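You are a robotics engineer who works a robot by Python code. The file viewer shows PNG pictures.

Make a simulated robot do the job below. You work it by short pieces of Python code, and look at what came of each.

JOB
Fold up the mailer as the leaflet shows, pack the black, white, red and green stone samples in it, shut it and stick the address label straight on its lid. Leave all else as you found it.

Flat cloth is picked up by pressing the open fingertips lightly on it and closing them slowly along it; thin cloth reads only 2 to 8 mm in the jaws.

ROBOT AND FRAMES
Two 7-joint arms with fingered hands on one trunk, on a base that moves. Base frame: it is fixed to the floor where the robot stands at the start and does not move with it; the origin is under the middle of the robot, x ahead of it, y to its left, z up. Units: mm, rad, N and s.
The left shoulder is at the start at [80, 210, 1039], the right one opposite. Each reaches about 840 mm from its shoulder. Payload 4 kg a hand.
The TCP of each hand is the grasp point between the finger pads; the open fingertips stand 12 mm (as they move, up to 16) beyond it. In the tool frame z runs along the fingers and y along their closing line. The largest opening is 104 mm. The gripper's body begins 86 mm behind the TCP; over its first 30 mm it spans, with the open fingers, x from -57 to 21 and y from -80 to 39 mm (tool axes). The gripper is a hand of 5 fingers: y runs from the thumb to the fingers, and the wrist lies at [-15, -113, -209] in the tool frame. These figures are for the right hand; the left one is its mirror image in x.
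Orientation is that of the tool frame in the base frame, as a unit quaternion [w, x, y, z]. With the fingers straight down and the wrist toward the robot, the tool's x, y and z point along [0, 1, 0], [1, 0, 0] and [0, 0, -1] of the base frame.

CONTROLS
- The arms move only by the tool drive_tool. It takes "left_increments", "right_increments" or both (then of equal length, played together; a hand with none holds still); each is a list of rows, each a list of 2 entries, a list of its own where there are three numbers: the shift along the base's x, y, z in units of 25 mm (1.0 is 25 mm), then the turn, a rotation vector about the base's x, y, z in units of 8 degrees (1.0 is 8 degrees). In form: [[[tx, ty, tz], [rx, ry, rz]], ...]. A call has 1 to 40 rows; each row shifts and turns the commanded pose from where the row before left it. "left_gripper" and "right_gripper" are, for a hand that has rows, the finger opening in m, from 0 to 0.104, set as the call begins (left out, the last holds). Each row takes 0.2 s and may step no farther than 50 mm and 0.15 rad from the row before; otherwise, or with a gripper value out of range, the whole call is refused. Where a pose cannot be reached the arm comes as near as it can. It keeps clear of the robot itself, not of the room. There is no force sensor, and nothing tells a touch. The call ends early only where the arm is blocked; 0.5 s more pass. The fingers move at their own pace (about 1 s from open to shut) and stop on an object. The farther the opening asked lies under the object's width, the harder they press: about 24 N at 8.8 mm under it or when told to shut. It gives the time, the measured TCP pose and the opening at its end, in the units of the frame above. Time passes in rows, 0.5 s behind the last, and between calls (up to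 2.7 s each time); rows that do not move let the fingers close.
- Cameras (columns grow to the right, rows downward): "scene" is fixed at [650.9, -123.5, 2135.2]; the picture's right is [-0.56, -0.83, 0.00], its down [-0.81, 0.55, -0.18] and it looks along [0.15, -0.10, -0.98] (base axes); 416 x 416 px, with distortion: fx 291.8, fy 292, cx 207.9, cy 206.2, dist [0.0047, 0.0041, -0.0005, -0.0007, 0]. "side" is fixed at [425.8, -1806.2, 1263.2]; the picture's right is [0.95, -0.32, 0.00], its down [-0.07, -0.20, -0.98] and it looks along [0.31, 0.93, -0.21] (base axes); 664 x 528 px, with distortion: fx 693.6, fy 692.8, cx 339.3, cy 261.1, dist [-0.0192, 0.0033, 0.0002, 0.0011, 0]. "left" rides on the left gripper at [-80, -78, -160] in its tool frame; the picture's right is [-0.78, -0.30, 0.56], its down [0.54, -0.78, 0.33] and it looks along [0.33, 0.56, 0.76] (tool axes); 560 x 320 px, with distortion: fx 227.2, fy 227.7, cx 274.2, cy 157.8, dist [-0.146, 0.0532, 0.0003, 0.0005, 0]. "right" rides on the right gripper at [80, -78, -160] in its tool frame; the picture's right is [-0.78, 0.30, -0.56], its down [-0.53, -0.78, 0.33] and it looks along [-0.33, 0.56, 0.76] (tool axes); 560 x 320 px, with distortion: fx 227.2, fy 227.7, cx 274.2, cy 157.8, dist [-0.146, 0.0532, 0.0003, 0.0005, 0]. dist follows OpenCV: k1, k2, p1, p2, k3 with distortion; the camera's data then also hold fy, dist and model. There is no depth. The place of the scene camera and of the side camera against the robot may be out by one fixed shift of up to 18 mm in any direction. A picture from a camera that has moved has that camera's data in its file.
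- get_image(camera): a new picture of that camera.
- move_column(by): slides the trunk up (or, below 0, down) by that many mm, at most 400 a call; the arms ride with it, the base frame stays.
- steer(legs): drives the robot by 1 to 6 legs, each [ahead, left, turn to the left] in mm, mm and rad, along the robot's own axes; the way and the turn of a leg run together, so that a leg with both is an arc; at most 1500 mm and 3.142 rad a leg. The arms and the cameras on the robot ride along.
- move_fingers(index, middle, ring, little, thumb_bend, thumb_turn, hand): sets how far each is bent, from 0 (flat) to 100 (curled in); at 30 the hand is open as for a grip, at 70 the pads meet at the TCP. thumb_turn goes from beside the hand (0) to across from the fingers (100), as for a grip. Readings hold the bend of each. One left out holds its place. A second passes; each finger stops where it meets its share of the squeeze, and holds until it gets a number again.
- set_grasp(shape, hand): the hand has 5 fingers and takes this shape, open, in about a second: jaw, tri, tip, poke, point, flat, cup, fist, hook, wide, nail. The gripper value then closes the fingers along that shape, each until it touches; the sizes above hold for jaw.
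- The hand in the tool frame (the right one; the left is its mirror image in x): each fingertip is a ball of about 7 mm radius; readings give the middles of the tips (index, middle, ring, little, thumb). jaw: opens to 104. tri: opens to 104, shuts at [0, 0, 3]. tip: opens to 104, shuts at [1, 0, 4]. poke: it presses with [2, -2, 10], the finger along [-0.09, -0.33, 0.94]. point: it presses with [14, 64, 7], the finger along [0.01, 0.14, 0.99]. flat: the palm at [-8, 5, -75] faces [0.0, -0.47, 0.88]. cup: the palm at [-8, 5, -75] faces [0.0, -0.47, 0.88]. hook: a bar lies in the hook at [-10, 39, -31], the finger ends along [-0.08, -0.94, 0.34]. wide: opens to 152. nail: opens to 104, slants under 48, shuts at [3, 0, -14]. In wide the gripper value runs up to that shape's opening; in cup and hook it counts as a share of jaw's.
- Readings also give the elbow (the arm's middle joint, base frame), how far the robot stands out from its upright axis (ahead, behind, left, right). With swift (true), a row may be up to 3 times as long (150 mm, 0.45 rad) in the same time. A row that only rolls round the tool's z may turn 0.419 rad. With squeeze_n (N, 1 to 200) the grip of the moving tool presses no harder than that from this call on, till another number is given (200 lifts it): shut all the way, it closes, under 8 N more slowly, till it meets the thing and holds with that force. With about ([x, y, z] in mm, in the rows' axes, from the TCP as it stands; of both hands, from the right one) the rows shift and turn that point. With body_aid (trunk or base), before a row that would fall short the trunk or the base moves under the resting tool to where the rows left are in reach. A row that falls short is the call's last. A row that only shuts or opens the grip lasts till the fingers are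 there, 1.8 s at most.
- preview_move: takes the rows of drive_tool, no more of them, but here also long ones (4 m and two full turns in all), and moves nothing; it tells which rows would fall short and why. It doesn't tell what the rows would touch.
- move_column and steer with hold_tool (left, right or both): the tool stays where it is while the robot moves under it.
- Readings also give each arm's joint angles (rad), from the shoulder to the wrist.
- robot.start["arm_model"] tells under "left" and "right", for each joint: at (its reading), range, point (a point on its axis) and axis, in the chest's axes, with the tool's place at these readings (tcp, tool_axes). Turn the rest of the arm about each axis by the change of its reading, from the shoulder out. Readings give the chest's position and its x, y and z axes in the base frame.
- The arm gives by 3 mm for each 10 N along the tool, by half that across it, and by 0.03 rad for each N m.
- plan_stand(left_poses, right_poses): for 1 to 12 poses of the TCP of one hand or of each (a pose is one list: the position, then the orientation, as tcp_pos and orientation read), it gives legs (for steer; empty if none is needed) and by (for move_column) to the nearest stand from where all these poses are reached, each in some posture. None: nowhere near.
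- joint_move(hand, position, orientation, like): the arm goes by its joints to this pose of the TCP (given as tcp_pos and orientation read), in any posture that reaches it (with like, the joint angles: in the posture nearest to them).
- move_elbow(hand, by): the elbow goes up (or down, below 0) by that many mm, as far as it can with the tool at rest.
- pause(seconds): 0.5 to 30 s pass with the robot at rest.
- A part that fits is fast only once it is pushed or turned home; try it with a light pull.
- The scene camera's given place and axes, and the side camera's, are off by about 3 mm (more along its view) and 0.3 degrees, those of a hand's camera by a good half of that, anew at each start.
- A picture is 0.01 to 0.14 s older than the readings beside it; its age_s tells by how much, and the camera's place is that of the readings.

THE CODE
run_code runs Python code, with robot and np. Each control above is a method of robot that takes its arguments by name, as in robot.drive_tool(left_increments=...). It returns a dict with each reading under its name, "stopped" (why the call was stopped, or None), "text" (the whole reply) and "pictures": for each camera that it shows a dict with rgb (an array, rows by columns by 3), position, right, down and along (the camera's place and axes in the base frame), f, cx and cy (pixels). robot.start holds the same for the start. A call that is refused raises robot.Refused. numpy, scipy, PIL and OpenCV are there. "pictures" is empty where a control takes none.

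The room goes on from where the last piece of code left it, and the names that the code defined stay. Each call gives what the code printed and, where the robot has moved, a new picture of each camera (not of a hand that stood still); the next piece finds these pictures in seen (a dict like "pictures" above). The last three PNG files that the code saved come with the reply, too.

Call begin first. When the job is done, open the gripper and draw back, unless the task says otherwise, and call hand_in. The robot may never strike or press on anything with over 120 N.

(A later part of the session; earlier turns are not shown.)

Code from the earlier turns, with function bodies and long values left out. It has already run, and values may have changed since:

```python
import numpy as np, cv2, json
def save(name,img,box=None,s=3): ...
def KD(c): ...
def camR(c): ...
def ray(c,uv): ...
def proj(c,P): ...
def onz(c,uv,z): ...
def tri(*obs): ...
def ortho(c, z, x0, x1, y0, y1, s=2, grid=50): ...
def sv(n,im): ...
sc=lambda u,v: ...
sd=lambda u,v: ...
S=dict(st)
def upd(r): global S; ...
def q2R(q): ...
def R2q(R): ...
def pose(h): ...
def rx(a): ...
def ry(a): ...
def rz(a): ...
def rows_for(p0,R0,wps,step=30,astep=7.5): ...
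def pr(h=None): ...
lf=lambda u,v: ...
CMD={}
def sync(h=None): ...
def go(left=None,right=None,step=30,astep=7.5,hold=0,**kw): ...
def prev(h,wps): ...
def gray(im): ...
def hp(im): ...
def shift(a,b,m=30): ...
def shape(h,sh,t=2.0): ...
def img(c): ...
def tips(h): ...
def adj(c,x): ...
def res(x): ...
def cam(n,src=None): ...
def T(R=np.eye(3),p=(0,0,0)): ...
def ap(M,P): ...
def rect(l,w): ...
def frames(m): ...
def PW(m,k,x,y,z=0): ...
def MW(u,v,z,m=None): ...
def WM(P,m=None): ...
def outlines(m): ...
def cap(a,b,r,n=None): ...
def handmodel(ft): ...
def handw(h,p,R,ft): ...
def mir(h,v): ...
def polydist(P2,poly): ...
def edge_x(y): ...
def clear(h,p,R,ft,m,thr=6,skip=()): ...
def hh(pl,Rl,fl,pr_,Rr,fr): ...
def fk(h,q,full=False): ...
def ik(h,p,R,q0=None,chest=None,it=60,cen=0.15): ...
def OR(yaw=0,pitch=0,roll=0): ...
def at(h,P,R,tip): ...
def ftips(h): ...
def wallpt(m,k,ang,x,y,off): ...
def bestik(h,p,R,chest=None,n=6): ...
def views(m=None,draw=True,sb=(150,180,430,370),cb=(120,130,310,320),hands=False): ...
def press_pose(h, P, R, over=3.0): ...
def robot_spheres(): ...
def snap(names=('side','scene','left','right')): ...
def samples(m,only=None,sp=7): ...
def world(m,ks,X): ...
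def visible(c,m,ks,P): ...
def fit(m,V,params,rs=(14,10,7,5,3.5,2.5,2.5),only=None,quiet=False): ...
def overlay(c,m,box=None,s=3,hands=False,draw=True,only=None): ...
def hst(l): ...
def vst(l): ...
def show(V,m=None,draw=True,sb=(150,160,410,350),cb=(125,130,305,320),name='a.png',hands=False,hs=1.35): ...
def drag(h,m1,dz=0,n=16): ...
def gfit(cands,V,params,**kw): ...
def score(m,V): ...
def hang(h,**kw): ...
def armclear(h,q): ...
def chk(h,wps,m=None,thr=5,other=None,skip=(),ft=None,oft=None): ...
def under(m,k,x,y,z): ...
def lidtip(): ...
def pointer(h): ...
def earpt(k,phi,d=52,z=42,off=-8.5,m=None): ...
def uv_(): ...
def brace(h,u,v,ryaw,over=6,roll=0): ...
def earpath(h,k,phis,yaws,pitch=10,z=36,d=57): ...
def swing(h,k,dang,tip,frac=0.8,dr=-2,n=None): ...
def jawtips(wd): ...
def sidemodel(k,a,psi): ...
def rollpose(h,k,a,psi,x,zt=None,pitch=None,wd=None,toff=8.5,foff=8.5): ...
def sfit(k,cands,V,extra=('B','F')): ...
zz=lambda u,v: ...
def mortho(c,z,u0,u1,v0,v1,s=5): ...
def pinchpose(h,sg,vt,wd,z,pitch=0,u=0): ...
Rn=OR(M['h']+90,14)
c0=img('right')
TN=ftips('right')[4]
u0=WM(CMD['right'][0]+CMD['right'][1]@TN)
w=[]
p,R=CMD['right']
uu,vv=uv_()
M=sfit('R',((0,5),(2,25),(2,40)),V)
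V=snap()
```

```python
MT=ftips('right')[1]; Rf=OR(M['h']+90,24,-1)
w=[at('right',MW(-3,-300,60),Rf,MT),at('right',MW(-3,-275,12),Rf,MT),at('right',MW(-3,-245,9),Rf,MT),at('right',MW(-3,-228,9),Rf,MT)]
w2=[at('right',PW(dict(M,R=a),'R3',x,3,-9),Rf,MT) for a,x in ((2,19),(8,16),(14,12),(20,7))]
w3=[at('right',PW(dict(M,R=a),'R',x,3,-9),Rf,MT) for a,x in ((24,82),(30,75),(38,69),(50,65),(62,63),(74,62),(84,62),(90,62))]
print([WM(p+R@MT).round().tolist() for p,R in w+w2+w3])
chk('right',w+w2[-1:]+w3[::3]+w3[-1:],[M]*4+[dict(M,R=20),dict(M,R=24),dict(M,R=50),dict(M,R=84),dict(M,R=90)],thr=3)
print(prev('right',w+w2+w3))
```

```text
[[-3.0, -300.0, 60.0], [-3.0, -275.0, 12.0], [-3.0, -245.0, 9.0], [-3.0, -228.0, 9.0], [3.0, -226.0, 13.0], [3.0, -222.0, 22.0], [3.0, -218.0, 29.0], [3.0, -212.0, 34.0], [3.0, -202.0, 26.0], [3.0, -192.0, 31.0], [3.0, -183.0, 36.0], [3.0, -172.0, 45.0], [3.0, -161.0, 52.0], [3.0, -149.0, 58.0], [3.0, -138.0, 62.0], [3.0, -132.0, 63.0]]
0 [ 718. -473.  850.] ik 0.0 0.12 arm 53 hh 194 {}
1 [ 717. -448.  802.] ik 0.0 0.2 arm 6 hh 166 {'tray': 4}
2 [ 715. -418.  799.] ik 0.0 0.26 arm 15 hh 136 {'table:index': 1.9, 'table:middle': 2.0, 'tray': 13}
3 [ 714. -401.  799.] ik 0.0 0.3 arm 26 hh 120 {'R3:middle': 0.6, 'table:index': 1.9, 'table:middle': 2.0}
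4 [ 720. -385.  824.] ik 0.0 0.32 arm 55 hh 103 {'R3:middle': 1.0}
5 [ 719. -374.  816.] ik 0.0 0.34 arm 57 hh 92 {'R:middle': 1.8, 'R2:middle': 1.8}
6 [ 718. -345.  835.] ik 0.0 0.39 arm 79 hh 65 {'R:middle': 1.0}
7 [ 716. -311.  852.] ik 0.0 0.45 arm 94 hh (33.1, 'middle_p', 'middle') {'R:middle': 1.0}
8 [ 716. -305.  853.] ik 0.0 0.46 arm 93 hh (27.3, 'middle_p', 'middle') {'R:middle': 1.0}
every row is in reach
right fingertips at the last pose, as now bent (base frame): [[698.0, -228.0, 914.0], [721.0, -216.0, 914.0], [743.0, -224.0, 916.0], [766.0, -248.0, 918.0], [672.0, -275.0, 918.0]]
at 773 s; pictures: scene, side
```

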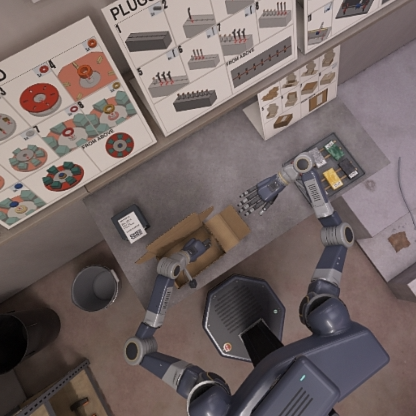

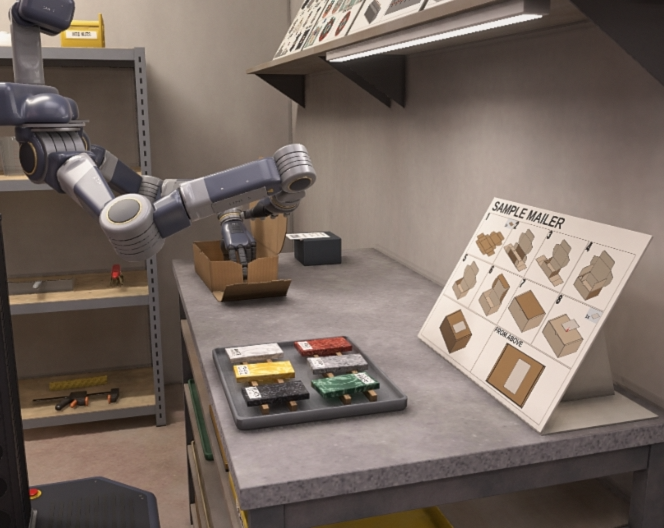

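```python
Ro=lambda pi:OR(M['h']+90,pi,-1)
w=[at('right',MW(-3,-290,55),Ro(13),MT),at('right',MW(-3,-268,20),Ro(13),MT),at('right',MW(-3,-245,10),Ro(13),MT),at('right',MW(-3,-229,9.5),Ro(14),MT)]
w2=[at('right',PW(dict(M,R=a),'R3',x,3,-9),Ro(pi),MT) for a,x,pi in ((2,19,15),(8,16,17),(14,12,19),(20,6,21))]
w3=[at('right',PW(dict(M,R=a),'R',x,3,-9),Ro(pi),MT) for a,x,pi in ((26,82,23),(31,75,25),(38,69,26),(50,65,26),(62,63,26),(74,62,26),(84,62,26),(90,62,26))]
chk('right',w+w2[-1:]+w3[::3]+w3[-1:],[M]*4+[dict(M,R=20),dict(M,R=26),dict(M,R=50),dict(M,R=84),dict(M,R=90)],thr=3)
```

```text
0 [ 718. -473.  863.] ik 0.0 0.25 arm 100 hh 183 {}
1 [ 717. -451.  828.] ik 0.0 0.33 arm 70 hh 159 {}
2 [ 715. -428.  818.] ik 0.0 0.38 arm 70 hh 136 {}
3 [ 715. -411.  816.] ik 0.0 0.4 arm 73 hh 120 {'R3:middle': 0.9, 'table:middle': 2.5}
4 [ 720. -387.  828.] ik 0.0 0.36 arm 69 hh 103 {'R2:middle': 2.8, 'R3:middle': 1.0}
5 [ 719. -375.  821.] ik 0.0 0.36 arm 64 hh 92 {'R:middle': 1.8, 'R2:middle': 1.8}
6 [ 718. -342.  832.] ik 0.0 0.38 arm 70 hh 65 {'R:middle': 1.0}
7 [ 716. -309.  849.] ik 0.0 0.43 arm 86 hh (33.1, 'middle_p', 'middle') {'R:middle': 1.0}
8 [ 716. -303.  850.] ik 0.0 0.44 arm 87 hh (27.3, 'middle_p', 'middle') {'R:middle': 1.0}
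at 773 s; pictures: none, as the robot has not moved
```

```python
go(right=w[:2],step=15); sync('right'); go(right=w[2:],step=5); print(WM(tips('right'))[:3].round().tolist())
go(right=w2,step=4); upd(robot.pause(seconds=0.5))
V=snap(); M=sfit('R',((20,46),(10,60)),V,extra=()); show(V,sb=(150,130,350,350),cb=(110,140,290,330))
```

```text
[[-27.0, -240.0, 11.0], [-3.0, -229.0, 9.0], [18.0, -238.0, 13.0]]
right err [-0.7 -1.8 -0.3] 0.5
best 0.861 {'x': 712.8, 'y': -84.1, 'h': 2.8, 'R': 19.9, 'R3': 16.2}
psi 46.2
at 784 s; pictures: scene, right, side, a.png
```

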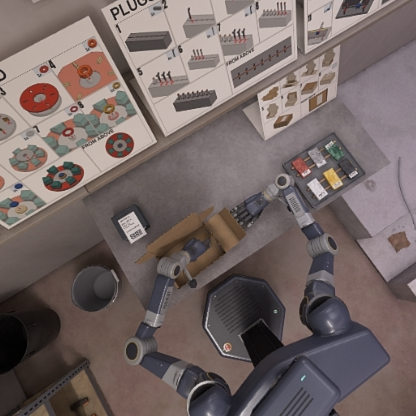

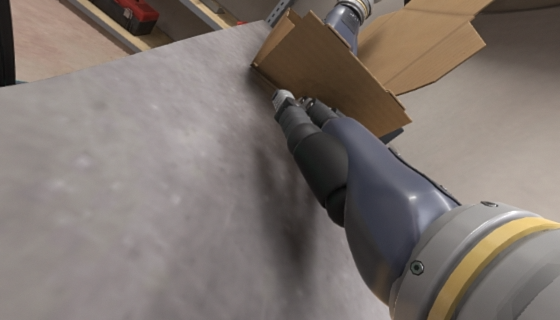

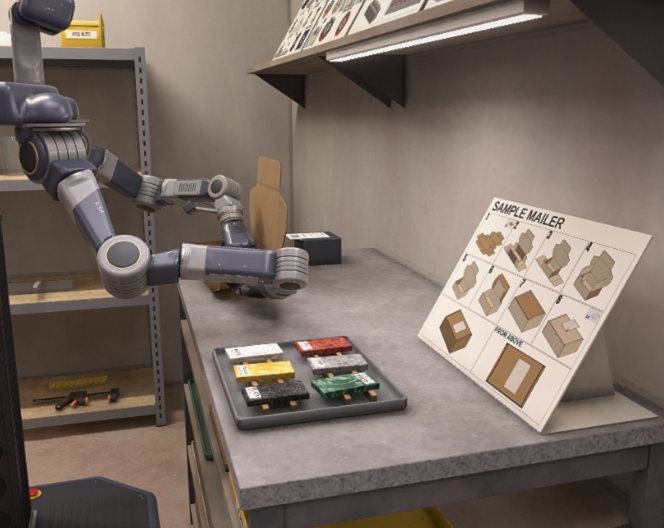

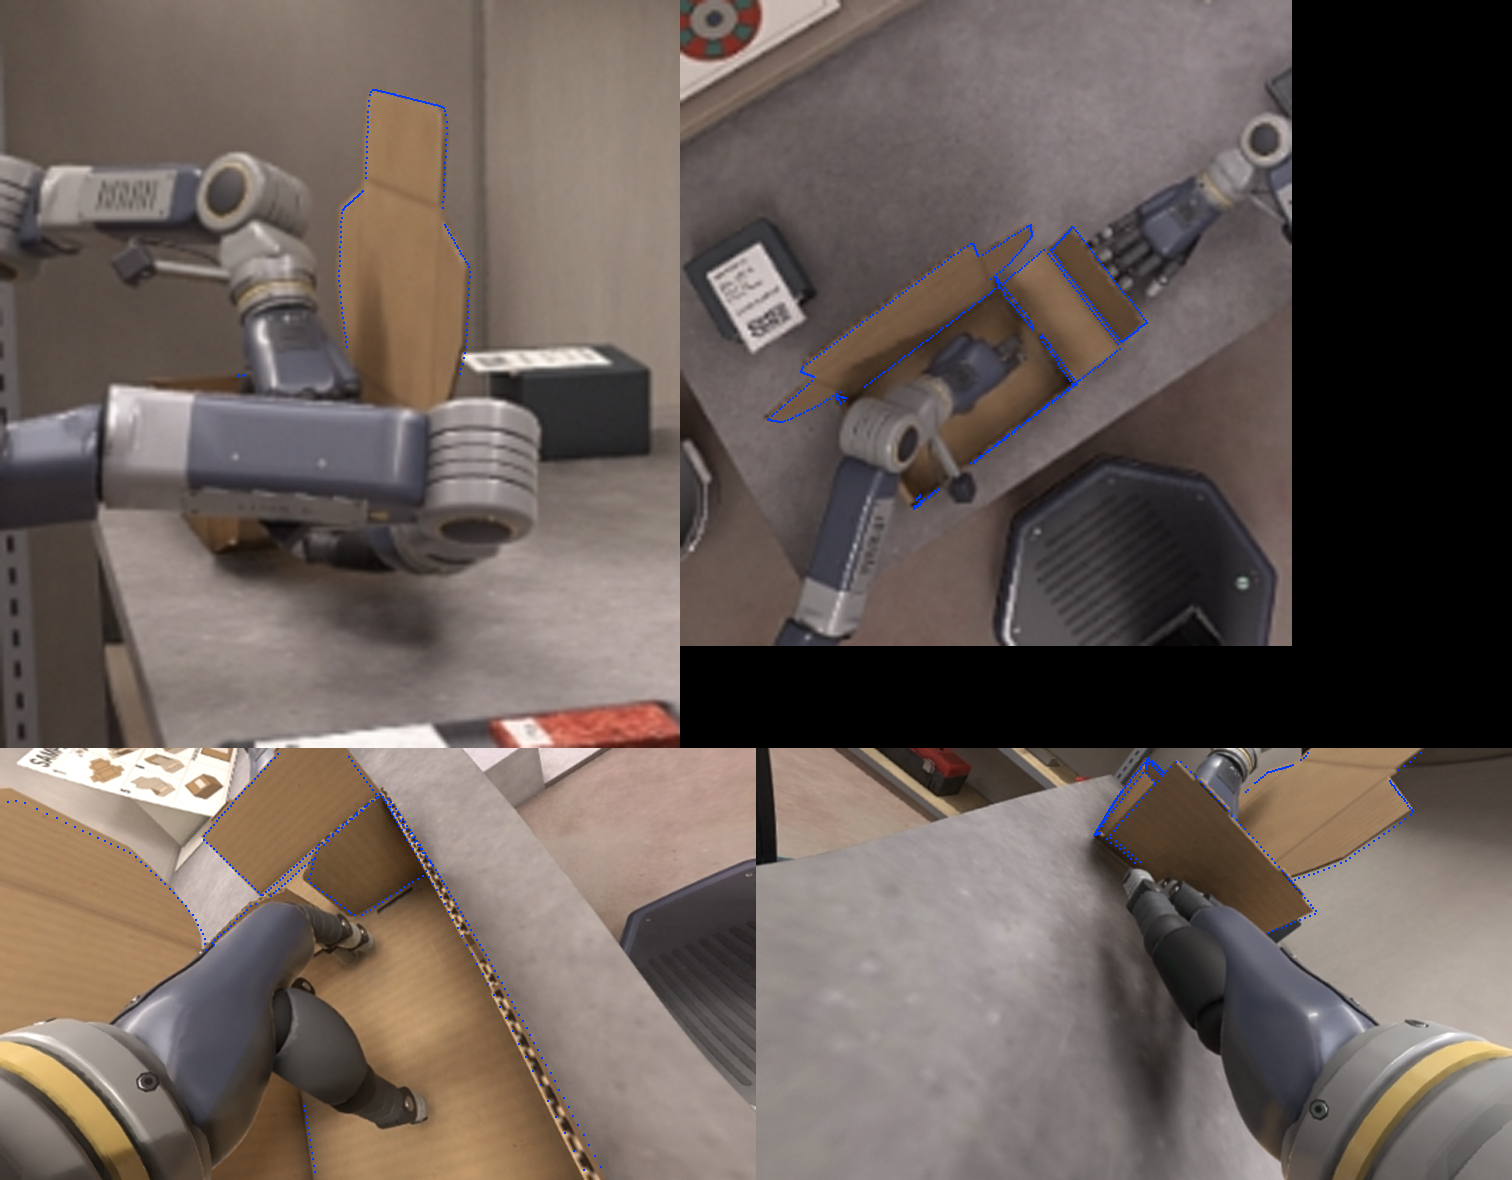

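```python
print(clear('left',*pose('left'),ftips('left'),dict(M,R=92),25,skip=('base',)))
MT=ftips('right')[1]
w3=[at('right',PW(dict(M,R=a),'R',x,3,-9),Ro(pi),MT) for a,x,pi in ((24,83,23),(30,76,25),(38,69,26),(50,65,26),(62,63,26),(74,62,26),(84,62,26),(90,62,26))]
go(right=w3[:4],step=4); go(right=w3[4:],step=5); upd(robot.pause(seconds=1)); print(WM(tips('right'))[:3].round().tolist())
V=snap(); M=sfit('R',((88,46),(82,46)),V); show(V,sb=(150,130,350,350),cb=(110,140,290,330))
```

```text
{'FR:index_m': 24.0, 'FR:index': 25.0, 'FR:middle_m': 23.5, 'FR:middle': 24.5, 'BR:middle_p': 21.2, 'BR:middle_m': 17.7, 'BR:middle': 18.7, 'R:index_m': 21.9, 'R:index': 22.9, 'R:middle_p': 20.3, 'R:middle_m': 17.9, 'R:middle': 18.9, 'R3:middle_p': 23.4, 'R3:ring_p': 24.5, 'R3:palm': 20.1, 'table:index_m': 20.3, 'table:index': 3.4, 'table:middle_m': 20.0, 'table:middle': 2.7, 'table:thumb': 0.5}
right err [ 0.3 -2.4  4.2] 2.1
right err [-0.  -1.1 10.3] 3.8
[[-21.0, -148.0, 77.0], [2.0, -137.0, 82.0], [24.0, -147.0, 79.0]]
best 0.871 {'x': 712.0, 'y': -75.3, 'h': 2.6, 'R': 78.0, 'R3': 21.7, 'B': 87.1, 'F': 89.0}
psi 44.7
at 794 s; pictures: scene, right, side, a.png
```

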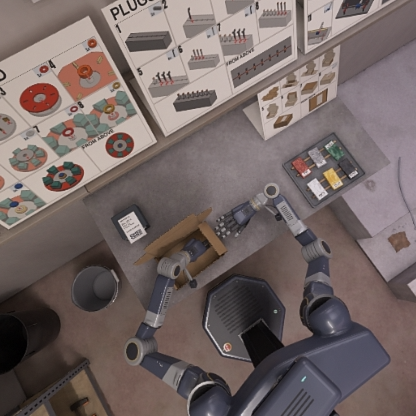

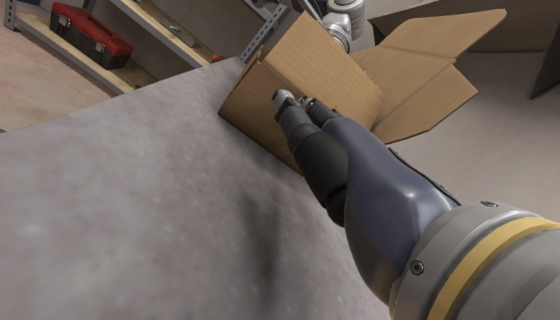

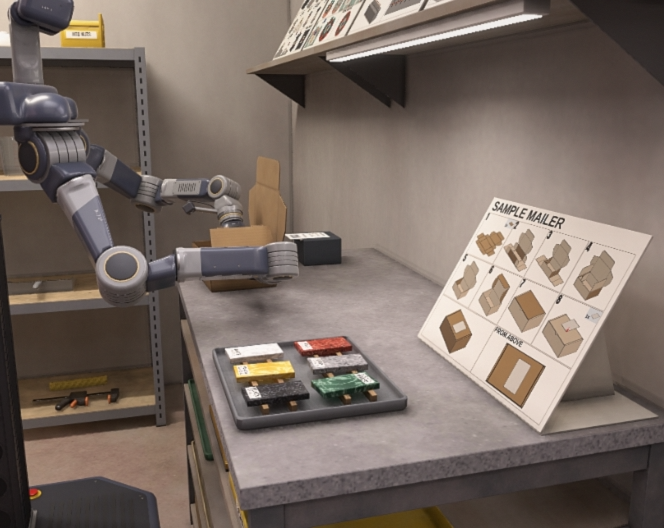

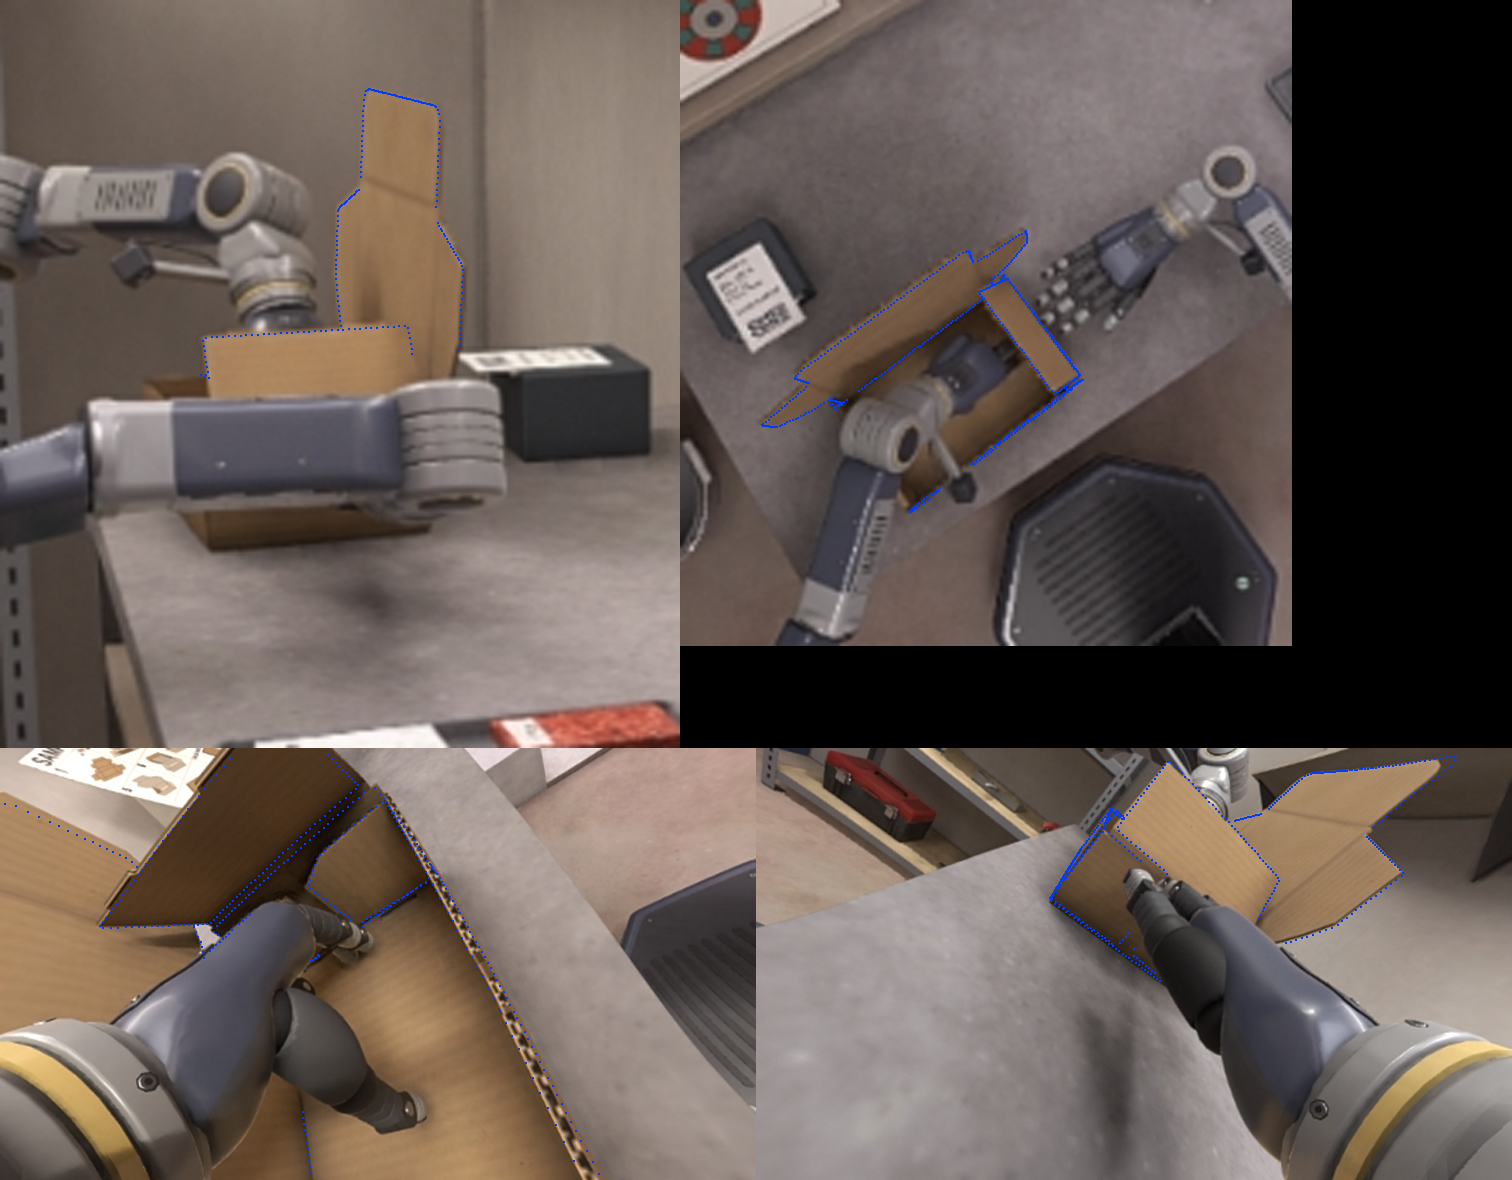

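```python
uu,vv=uv_(); p,R=CMD['right']
go(right=[(p-vv*8+[0,0,10],R),(p-vv*25+[0,0,8],R),(p-vv*50+[0,0,0],R)],step=5); upd(robot.pause(seconds=1)); sync('right')
V=snap(); M=sfit('R',((50,46),(60,46)),V); a0=M['R']; MT=ftips('right')[1]
angs=[a for a in (45,55,65,75,83,90) if a>a0-3]
go(right=at('right',PW(M,'R',56,3,-20),Ro(26),MT),step=6)
go(right=[at('right',PW(dict(M,R=a),'R',57,3,-9),Ro(26),MT) for a in angs],step=4); upd(robot.pause(seconds=1)); print(WM(tips('right'))[:3].round().tolist())
V=snap(); M=sfit('R',((88,46),(82,46)),V); show(V,sb=(150,130,350,350),cb=(110,140,290,330))
```

```text
right err [ 0.  -0.1  2.6] 0.7
best 0.855 {'x': 712.2, 'y': -75.1, 'h': 2.6, 'R': 46.1, 'R3': 19.4, 'B': 87.0, 'F': 89.8}
psi 42.4
[[-21.0, -143.0, 62.0], [3.0, -132.0, 61.0], [24.0, -141.0, 64.0]]
best 0.88 {'x': 712.2, 'y': -74.6, 'h': 2.7, 'R': 89.1, 'R3': 20.0, 'B': 87.1, 'F': 89.8}
psi 43.0
at 809 s; pictures: scene, right, side, a.png
```

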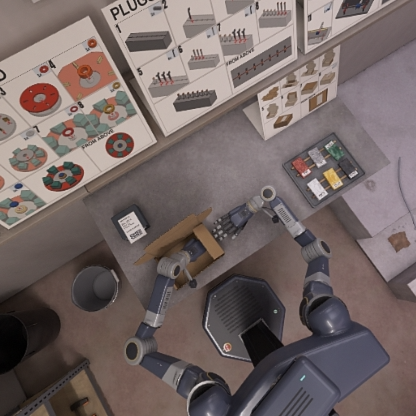

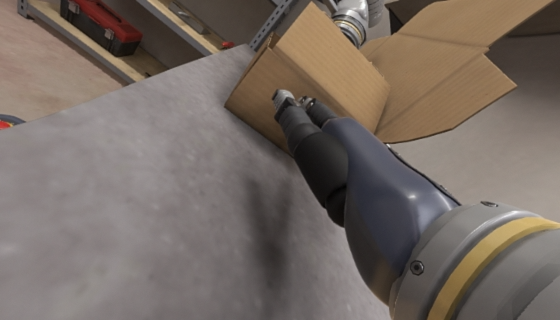

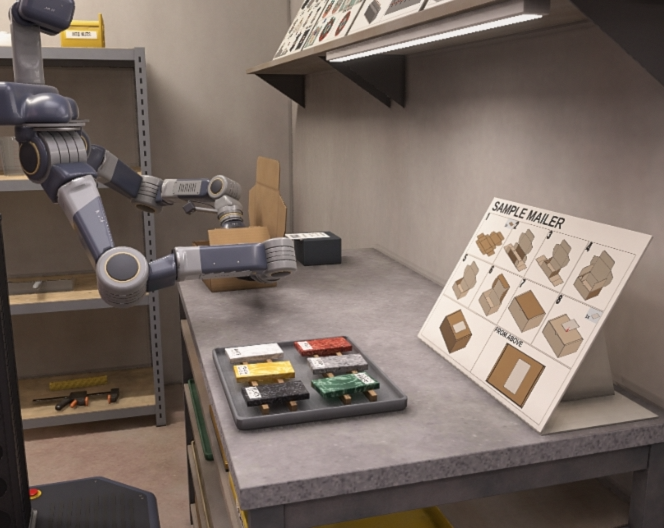

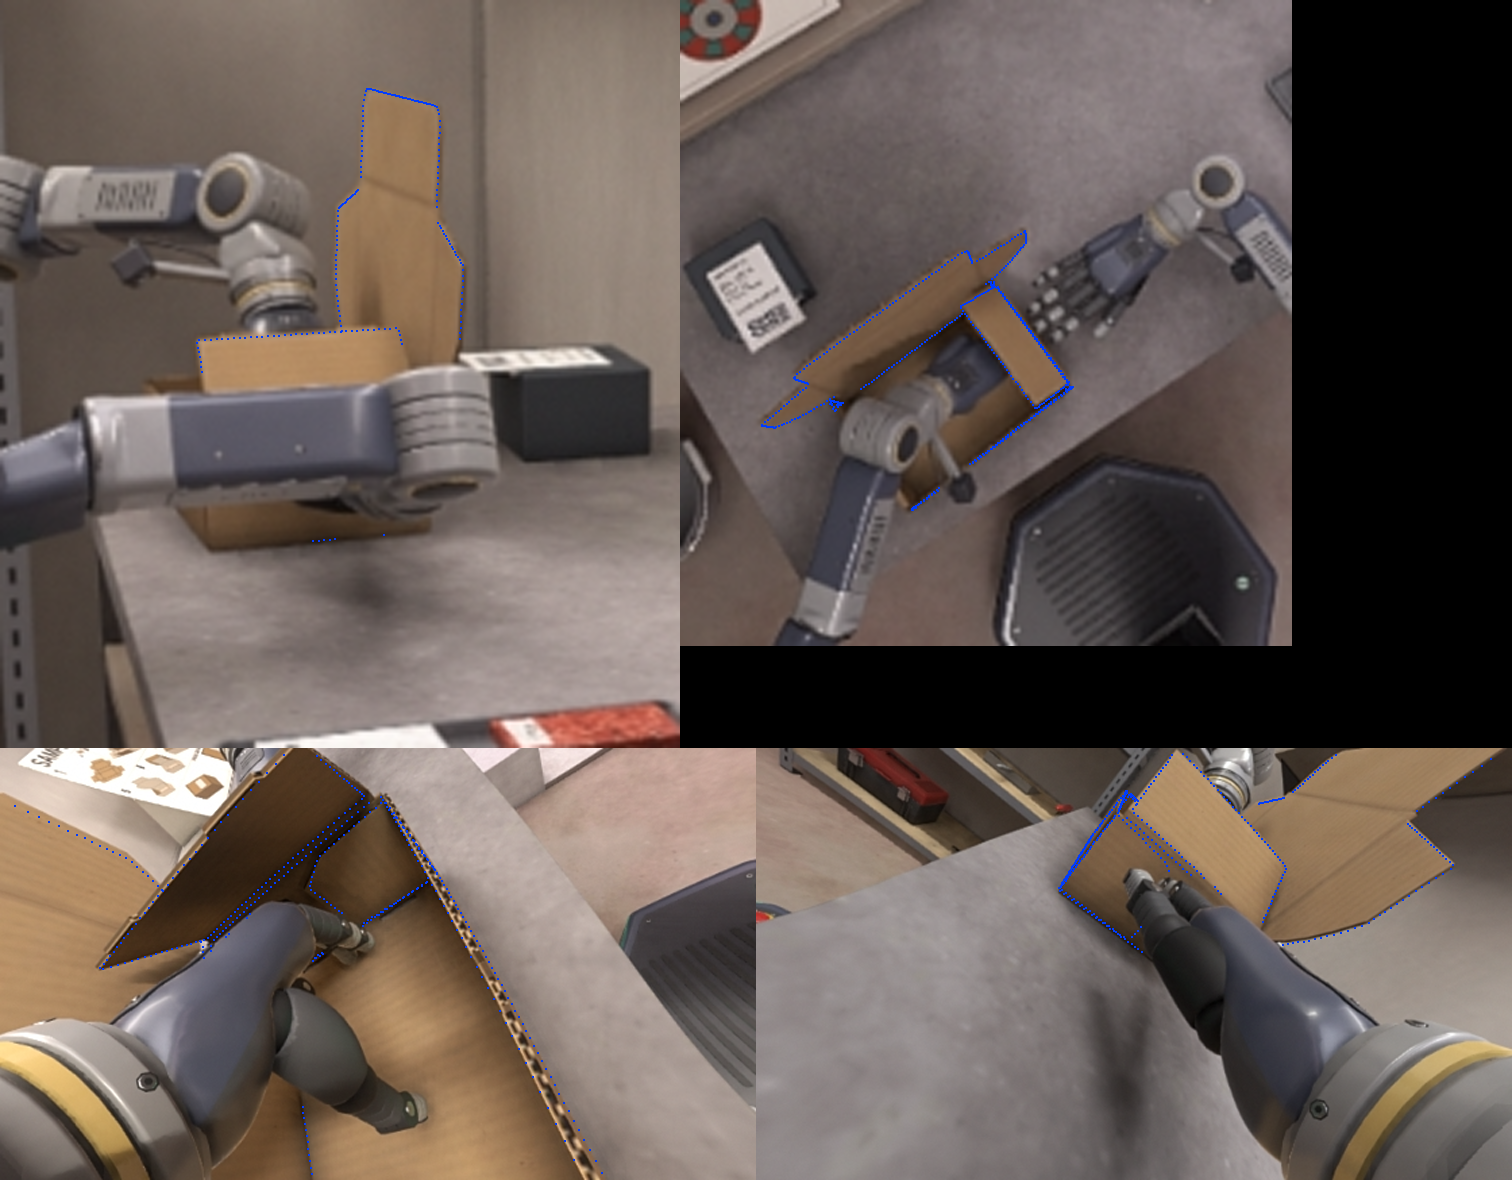

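```python
uu,vv=uv_()
go(right=[at('right',PW(dict(M,R=a),'R',57,3,-10),Ro(26),MT) for a in (78,62,45)],step=8)
p,R=CMD['left']; Rl=OR(M['h']-88,0.8,0); pl,_=press_pose('left',MW(-5,39,0),Rl,6)
w=[(p+[0,0,20]+vv*2,R),(pl+[0,0,20],Rl),(pl+[0,0,9],Rl)]
chk('left',w+[(pl,Rl)],dict(M,R=58),thr=6,skip=('base',))
go(left=w,step=7); go(left=(pl,Rl),step=3); print(WM(tips('left'))[[0,1,4]].round().tolist())
p,R=CMD['right']; go(right=[(p-vv*60+[0,0,10],R),(MW(-10,-300,130),OR(M['h']+90,40))],step=15)
shape('right','jaw',1.5); go(right=CMD['right'],right_gripper=0.076,hold=5); print(ftips('right').tolist())
V=snap(); M=sfit('R',((55,43),(62,43)),V); show(V,sb=(150,130,350,350),cb=(110,140,290,330))
seq=[rollpose('right','R',a,psi,55,pitch=50,wd=76) for a,psi in ((48,43),(58,44),(70,46),(82,50),(90,55))]
seq2=[rollpose('right','R',90,psi,x,zt=zt) for psi,x,zt in ((65,55,50),(80,55,49),(95,54,48),(110,53,46),(125,52,44),(140,50,41),(155,48,38))]
for s_ in seq[::2]+seq2[::2]:
    print(round(s_[2]),round(s_[4]),end=' '); chk('right',[s_[:2]],s_[3],thr=2,ft=jawtips(s_[2]))
```

```text
right err [ 0.  -4.3  8.2] 3.9
0 [ 708. -112.  877.] ik 0.0 0.85 arm 135 hh 54 {}
1 [705. -36. 878.] ik 0.0 0.75 arm 144 hh 129 {}
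2 [705. -36. 867.] ik 0.0 0.76 arm 140 hh 130 {'table:middle': 5.0, 'table:thumb': 4.8}
3 [705. -36. 858.] ik 0.0 0.77 arm 136 hh 131 {'table:index': -2.5, 'table:middle': -4.0, 'table:thumb': -4.2}
left err [0.7 0.5 1.3] 0.3
left err [0.3 0.  4.9] 0.5
[[-11.0, -20.0, 10.0], [6.0, -20.0, 10.0], [-6.0, 98.0, 8.0]]
[[6.2, 44.9, 3.8], [-11.0, 45.0, 3.7], [-27.6, 45.7, 0.5], [-41.4, 44.0, -12.6], [-0.3, -45.3, 2.9]]
best 0.859 {'x': 712.4, 'y': -64.4, 'h': 2.8, 'R': 56.4, 'R3': 14.9, 'B': 87.2, 'F': 88.5}
psi 36.4
76 50 0 [ 713. -281.  939.] ik 0.0 0.27 arm 75 hh 152 {'R3:index': 0.5, 'R3:middle': 0.5}
76 50 0 [ 711. -230.  953.] ik 0.0 0.39 arm 74 hh 115 {'R3:index': 0.5, 'R3:middle': 0.5}
76 50 0 [ 708. -177.  942.] ik 0.0 0.5 arm 63 hh 68 {'R3:index': 0.5, 'R3:middle': 0.5}
72 48 0 [ 708. -170.  937.] ik 0.0 0.53 arm 65 hh 58 {'FR:thumb': -0.9, 'R:thumb': 0.2, 'R3:index': 0.5, 'R3:middle': 0.5}
63 29 0 [ 707. -164.  922.] ik 0.0 0.64 arm 98 hh (32.8, 'middle_p', 'middle') {'FR:thumb': -1.2, 'R:thumb': -0.0, 'R3:index': 0.5, 'R3:middle': 0.5}
49 13 0 [ 707. -166.  907.] ik 0.0 0.68 arm 113 hh (20.6, 'middle_p', 'middle_m') {'FR:thumb': -1.4, 'R:thumb': -0.3, 'R3:index': 0.5, 'R3:middle': 0.5}
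28 2 0 [ 708. -175.  895.] ik 0.0 0.67 arm 130 hh (25.1, 'middle_p', 'middle_m') {'FR:thumb': -1.6, 'R:thumb': -0.5, 'R3:index': 0.5, 'R3:middle': 0.5}
at 826 s; pictures: scene, right, left, side, a.png
```

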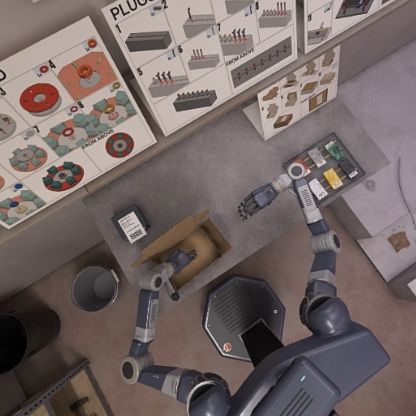

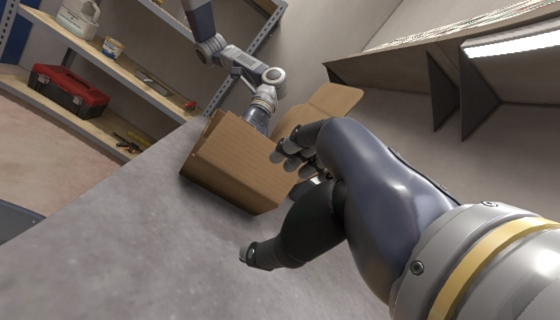

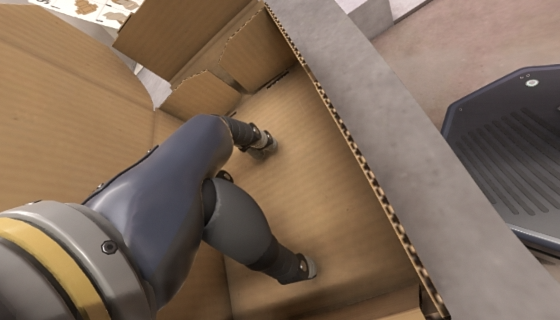

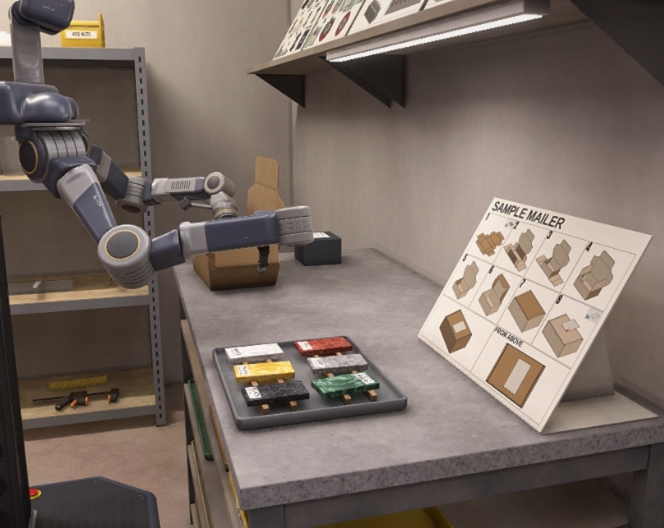

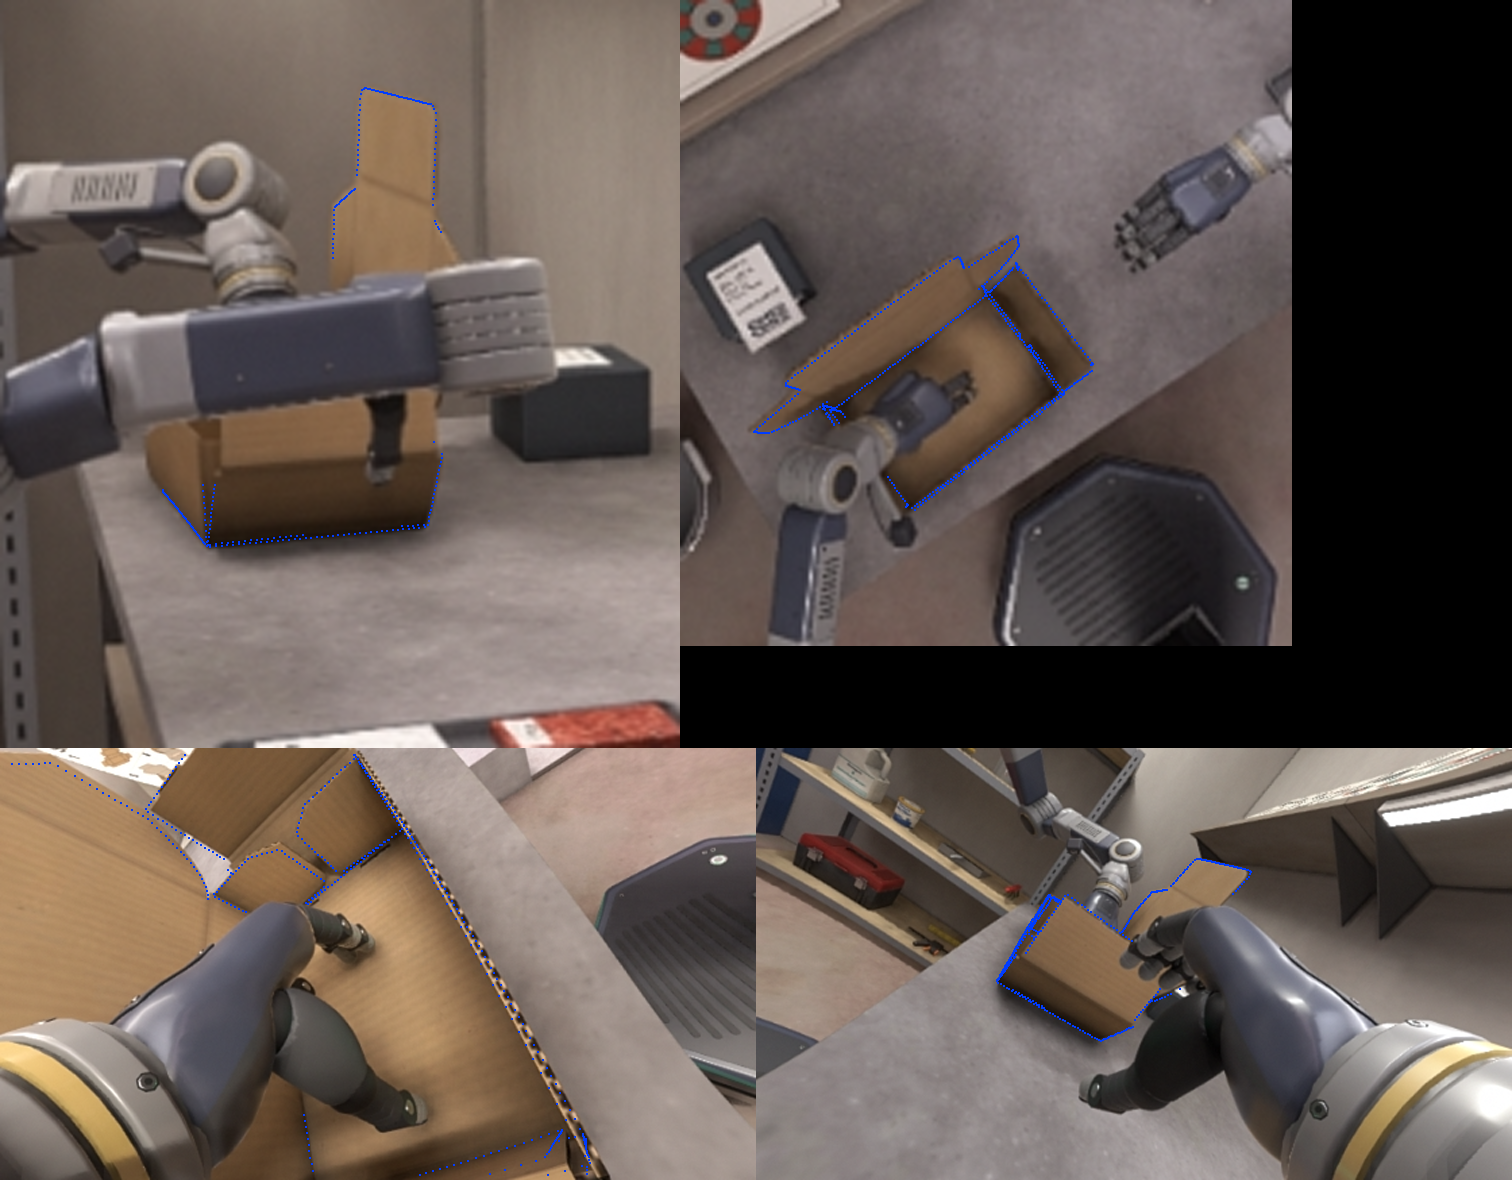

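```python
uu,vv=uv_(); p,R=CMD['left']; Rl=OR(M['h']-88,0.8,0); pl,_=press_pose('left',MW(-5,39,0),Rl,6)
go(left=[(p+[0,0,14],R),(pl+[0,0,14],Rl),(pl+[0,0,9],Rl)],step=5); go(left=(pl,Rl),step=3); print(WM(tips('left'))[[0,1,4]].round().tolist())
V=snap(); M=gfit([M],V,['x','y','h'],rs=(7,5,3.5,2.5))
seq=[rollpose('right','R',a,psi,55,pitch=50,wd=76) for a,psi in ((50,38),(58,40),(70,43),(82,48),(90,55))]
seq2=[rollpose('right','R',90,psi,x,zt=zt) for psi,x,zt in ((65,55,50),(80,55,49),(95,54,48),(110,53,46),(125,52,44),(140,50,41),(155,48,38))]
go(right=(seq[0][0]-vv*12,seq[0][1]),step=15); sync('right')
go(right=[s_[:2] for s_ in seq],step=5)
for s_ in seq2[:2]:
    go(right=s_[:2]+(4,),right_gripper=s_[2]/1000,squeeze_n=24)
print(WM(tips('right')).round().tolist(),S['right_grip_width'])
V=snap(); M=sfit('R',((90,80),(85,90)),V); show(V,sb=(150,130,350,350),cb=(110,140,290,330))
```

```text
left err [1.1 1.5 1.5] 0.2
left err [1.5 1.  5.9] 0.7
[[-10.0, -19.0, 10.0], [7.0, -18.0, 11.0], [-5.0, 99.0, 9.0]]
best 0.867 {'x': 712.5, 'y': -63.9, 'h': 2.8}
[[-16.0, -66.0, 102.0], [1.0, -64.0, 103.0], [19.0, -68.0, 105.0], [32.0, -77.0, 113.0], [-10.0, -133.0, 51.0]] 69.8
best 0.836 {'x': 712.4, 'y': -61.9, 'h': 2.8, 'R': 89.9, 'R3': 38.9, 'B': 87.3, 'F': 89.1}
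psi 78.9
at 844 s; pictures: scene, right, left, side, a.png
```

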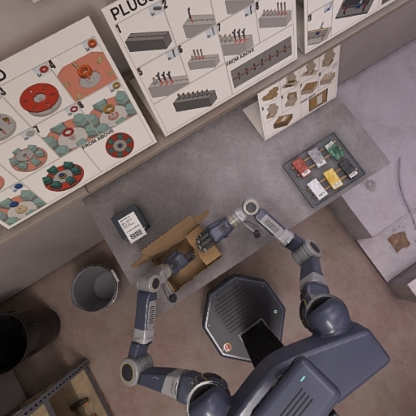

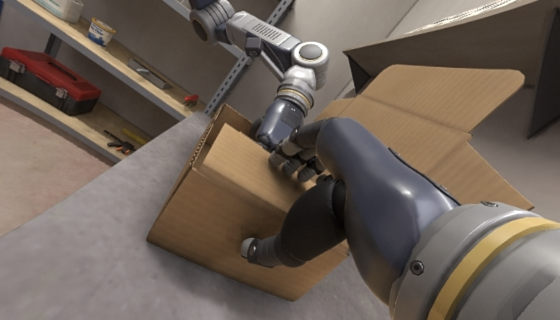

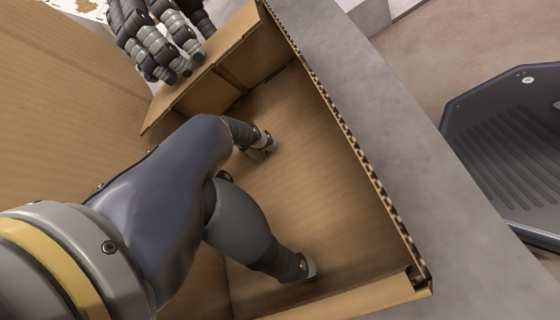

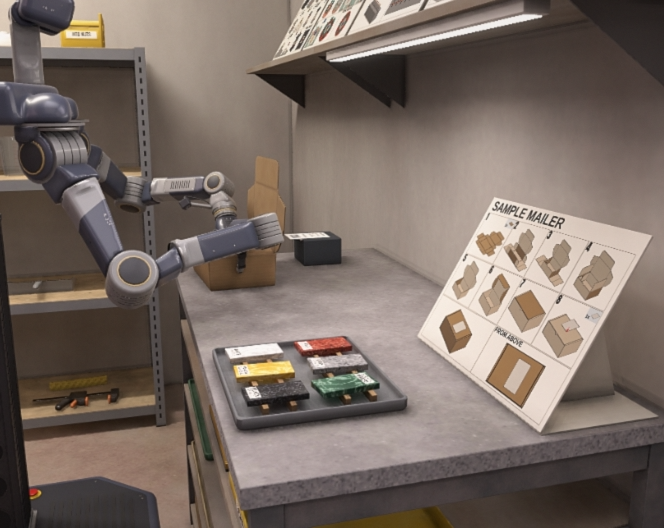

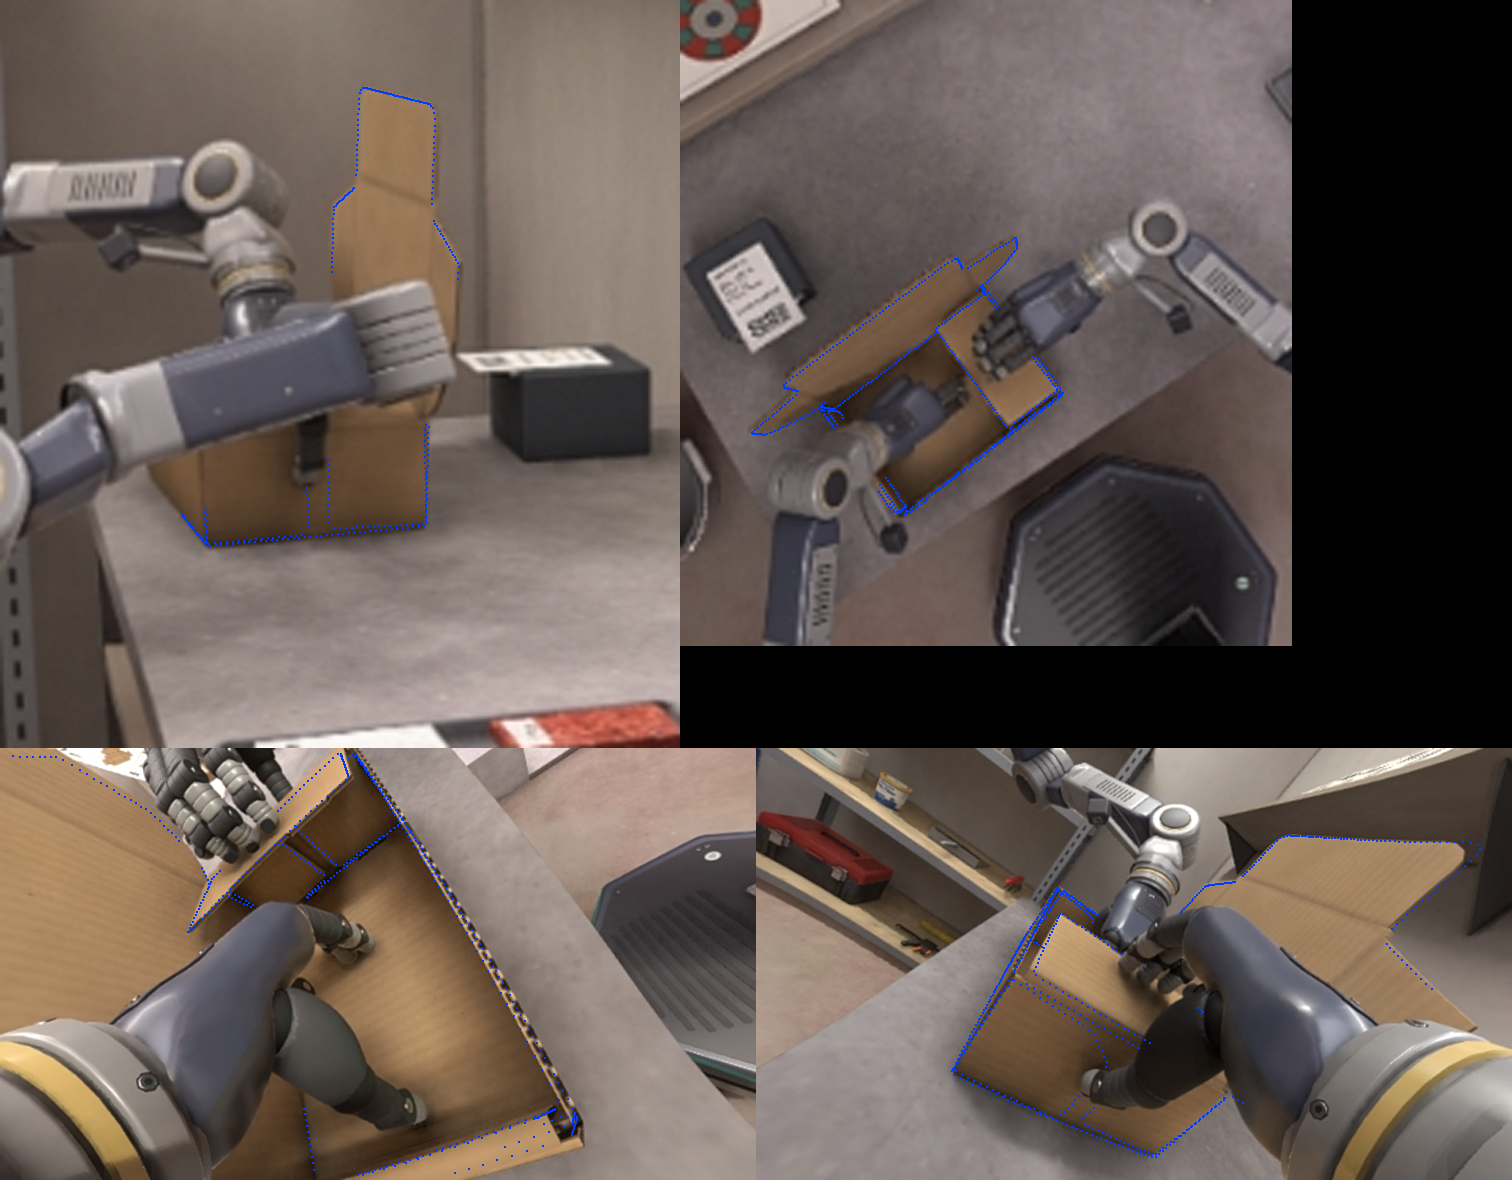

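```python
seq2=[rollpose('right','R',90,psi,x,zt=zt) for psi,x,zt in ((95,54,48),(110,53,46),(125,52,44),(140,50,41),(155,48,38))]
for s_ in seq2:
    go(right=s_[:2]+(4,),right_gripper=s_[2]/1000); print(round(s_[2]),S['right_grip_width'],WM(tips('right'))[[1,4]].round().tolist())
V=snap(); M=sfit('R',((90,150),(88,140)),V)
go(right=pinchpose('right',-1,133,34,40)+(4,),right_gripper=0.034,hold=1)
go(right=[pinchpose('right',-1,133.5,40,30)+(3,),pinchpose('right',-1,133.5,40,18)+(4,)],right_gripper=0.040)
print(S['right_grip_width'],WM(tips('right'))[[0,1,2,4]].round().tolist())
V=snap(); show(V,sb=(150,130,350,350),cb=(110,140,290,330),draw=False)
```

```text
63 63.2 [[2.0, -63.0, 87.0], [-10.0, -132.0, 51.0]]
57 52.6 [[2.0, -67.0, 72.0], [-10.0, -130.0, 49.0]]
49 46.1 [[1.0, -70.0, 60.0], [-10.0, -132.0, 47.0]]
39 36.9 [[1.0, -81.0, 48.0], [-11.0, -129.0, 44.0]]
right err [ 0.4 -1.3  1.7] 0.3
28 26.8 [[2.0, -90.0, 41.0], [-9.0, -132.0, 42.0]]
best 0.837 {'x': 711.7, 'y': -61.7, 'h': 2.9, 'R': 90.4, 'R3': 78.5, 'B': 86.7, 'F': 89.9}
psi 148.5
right err [-1.1 -1.3 -0.4] 0.3
40.0 [[-17.0, -80.0, 17.0], [-0.0, -78.0, 17.0], [17.0, -81.0, 21.0], [-10.0, -136.0, 19.0]]
at 860 s; pictures: scene, right, side, a.png
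```

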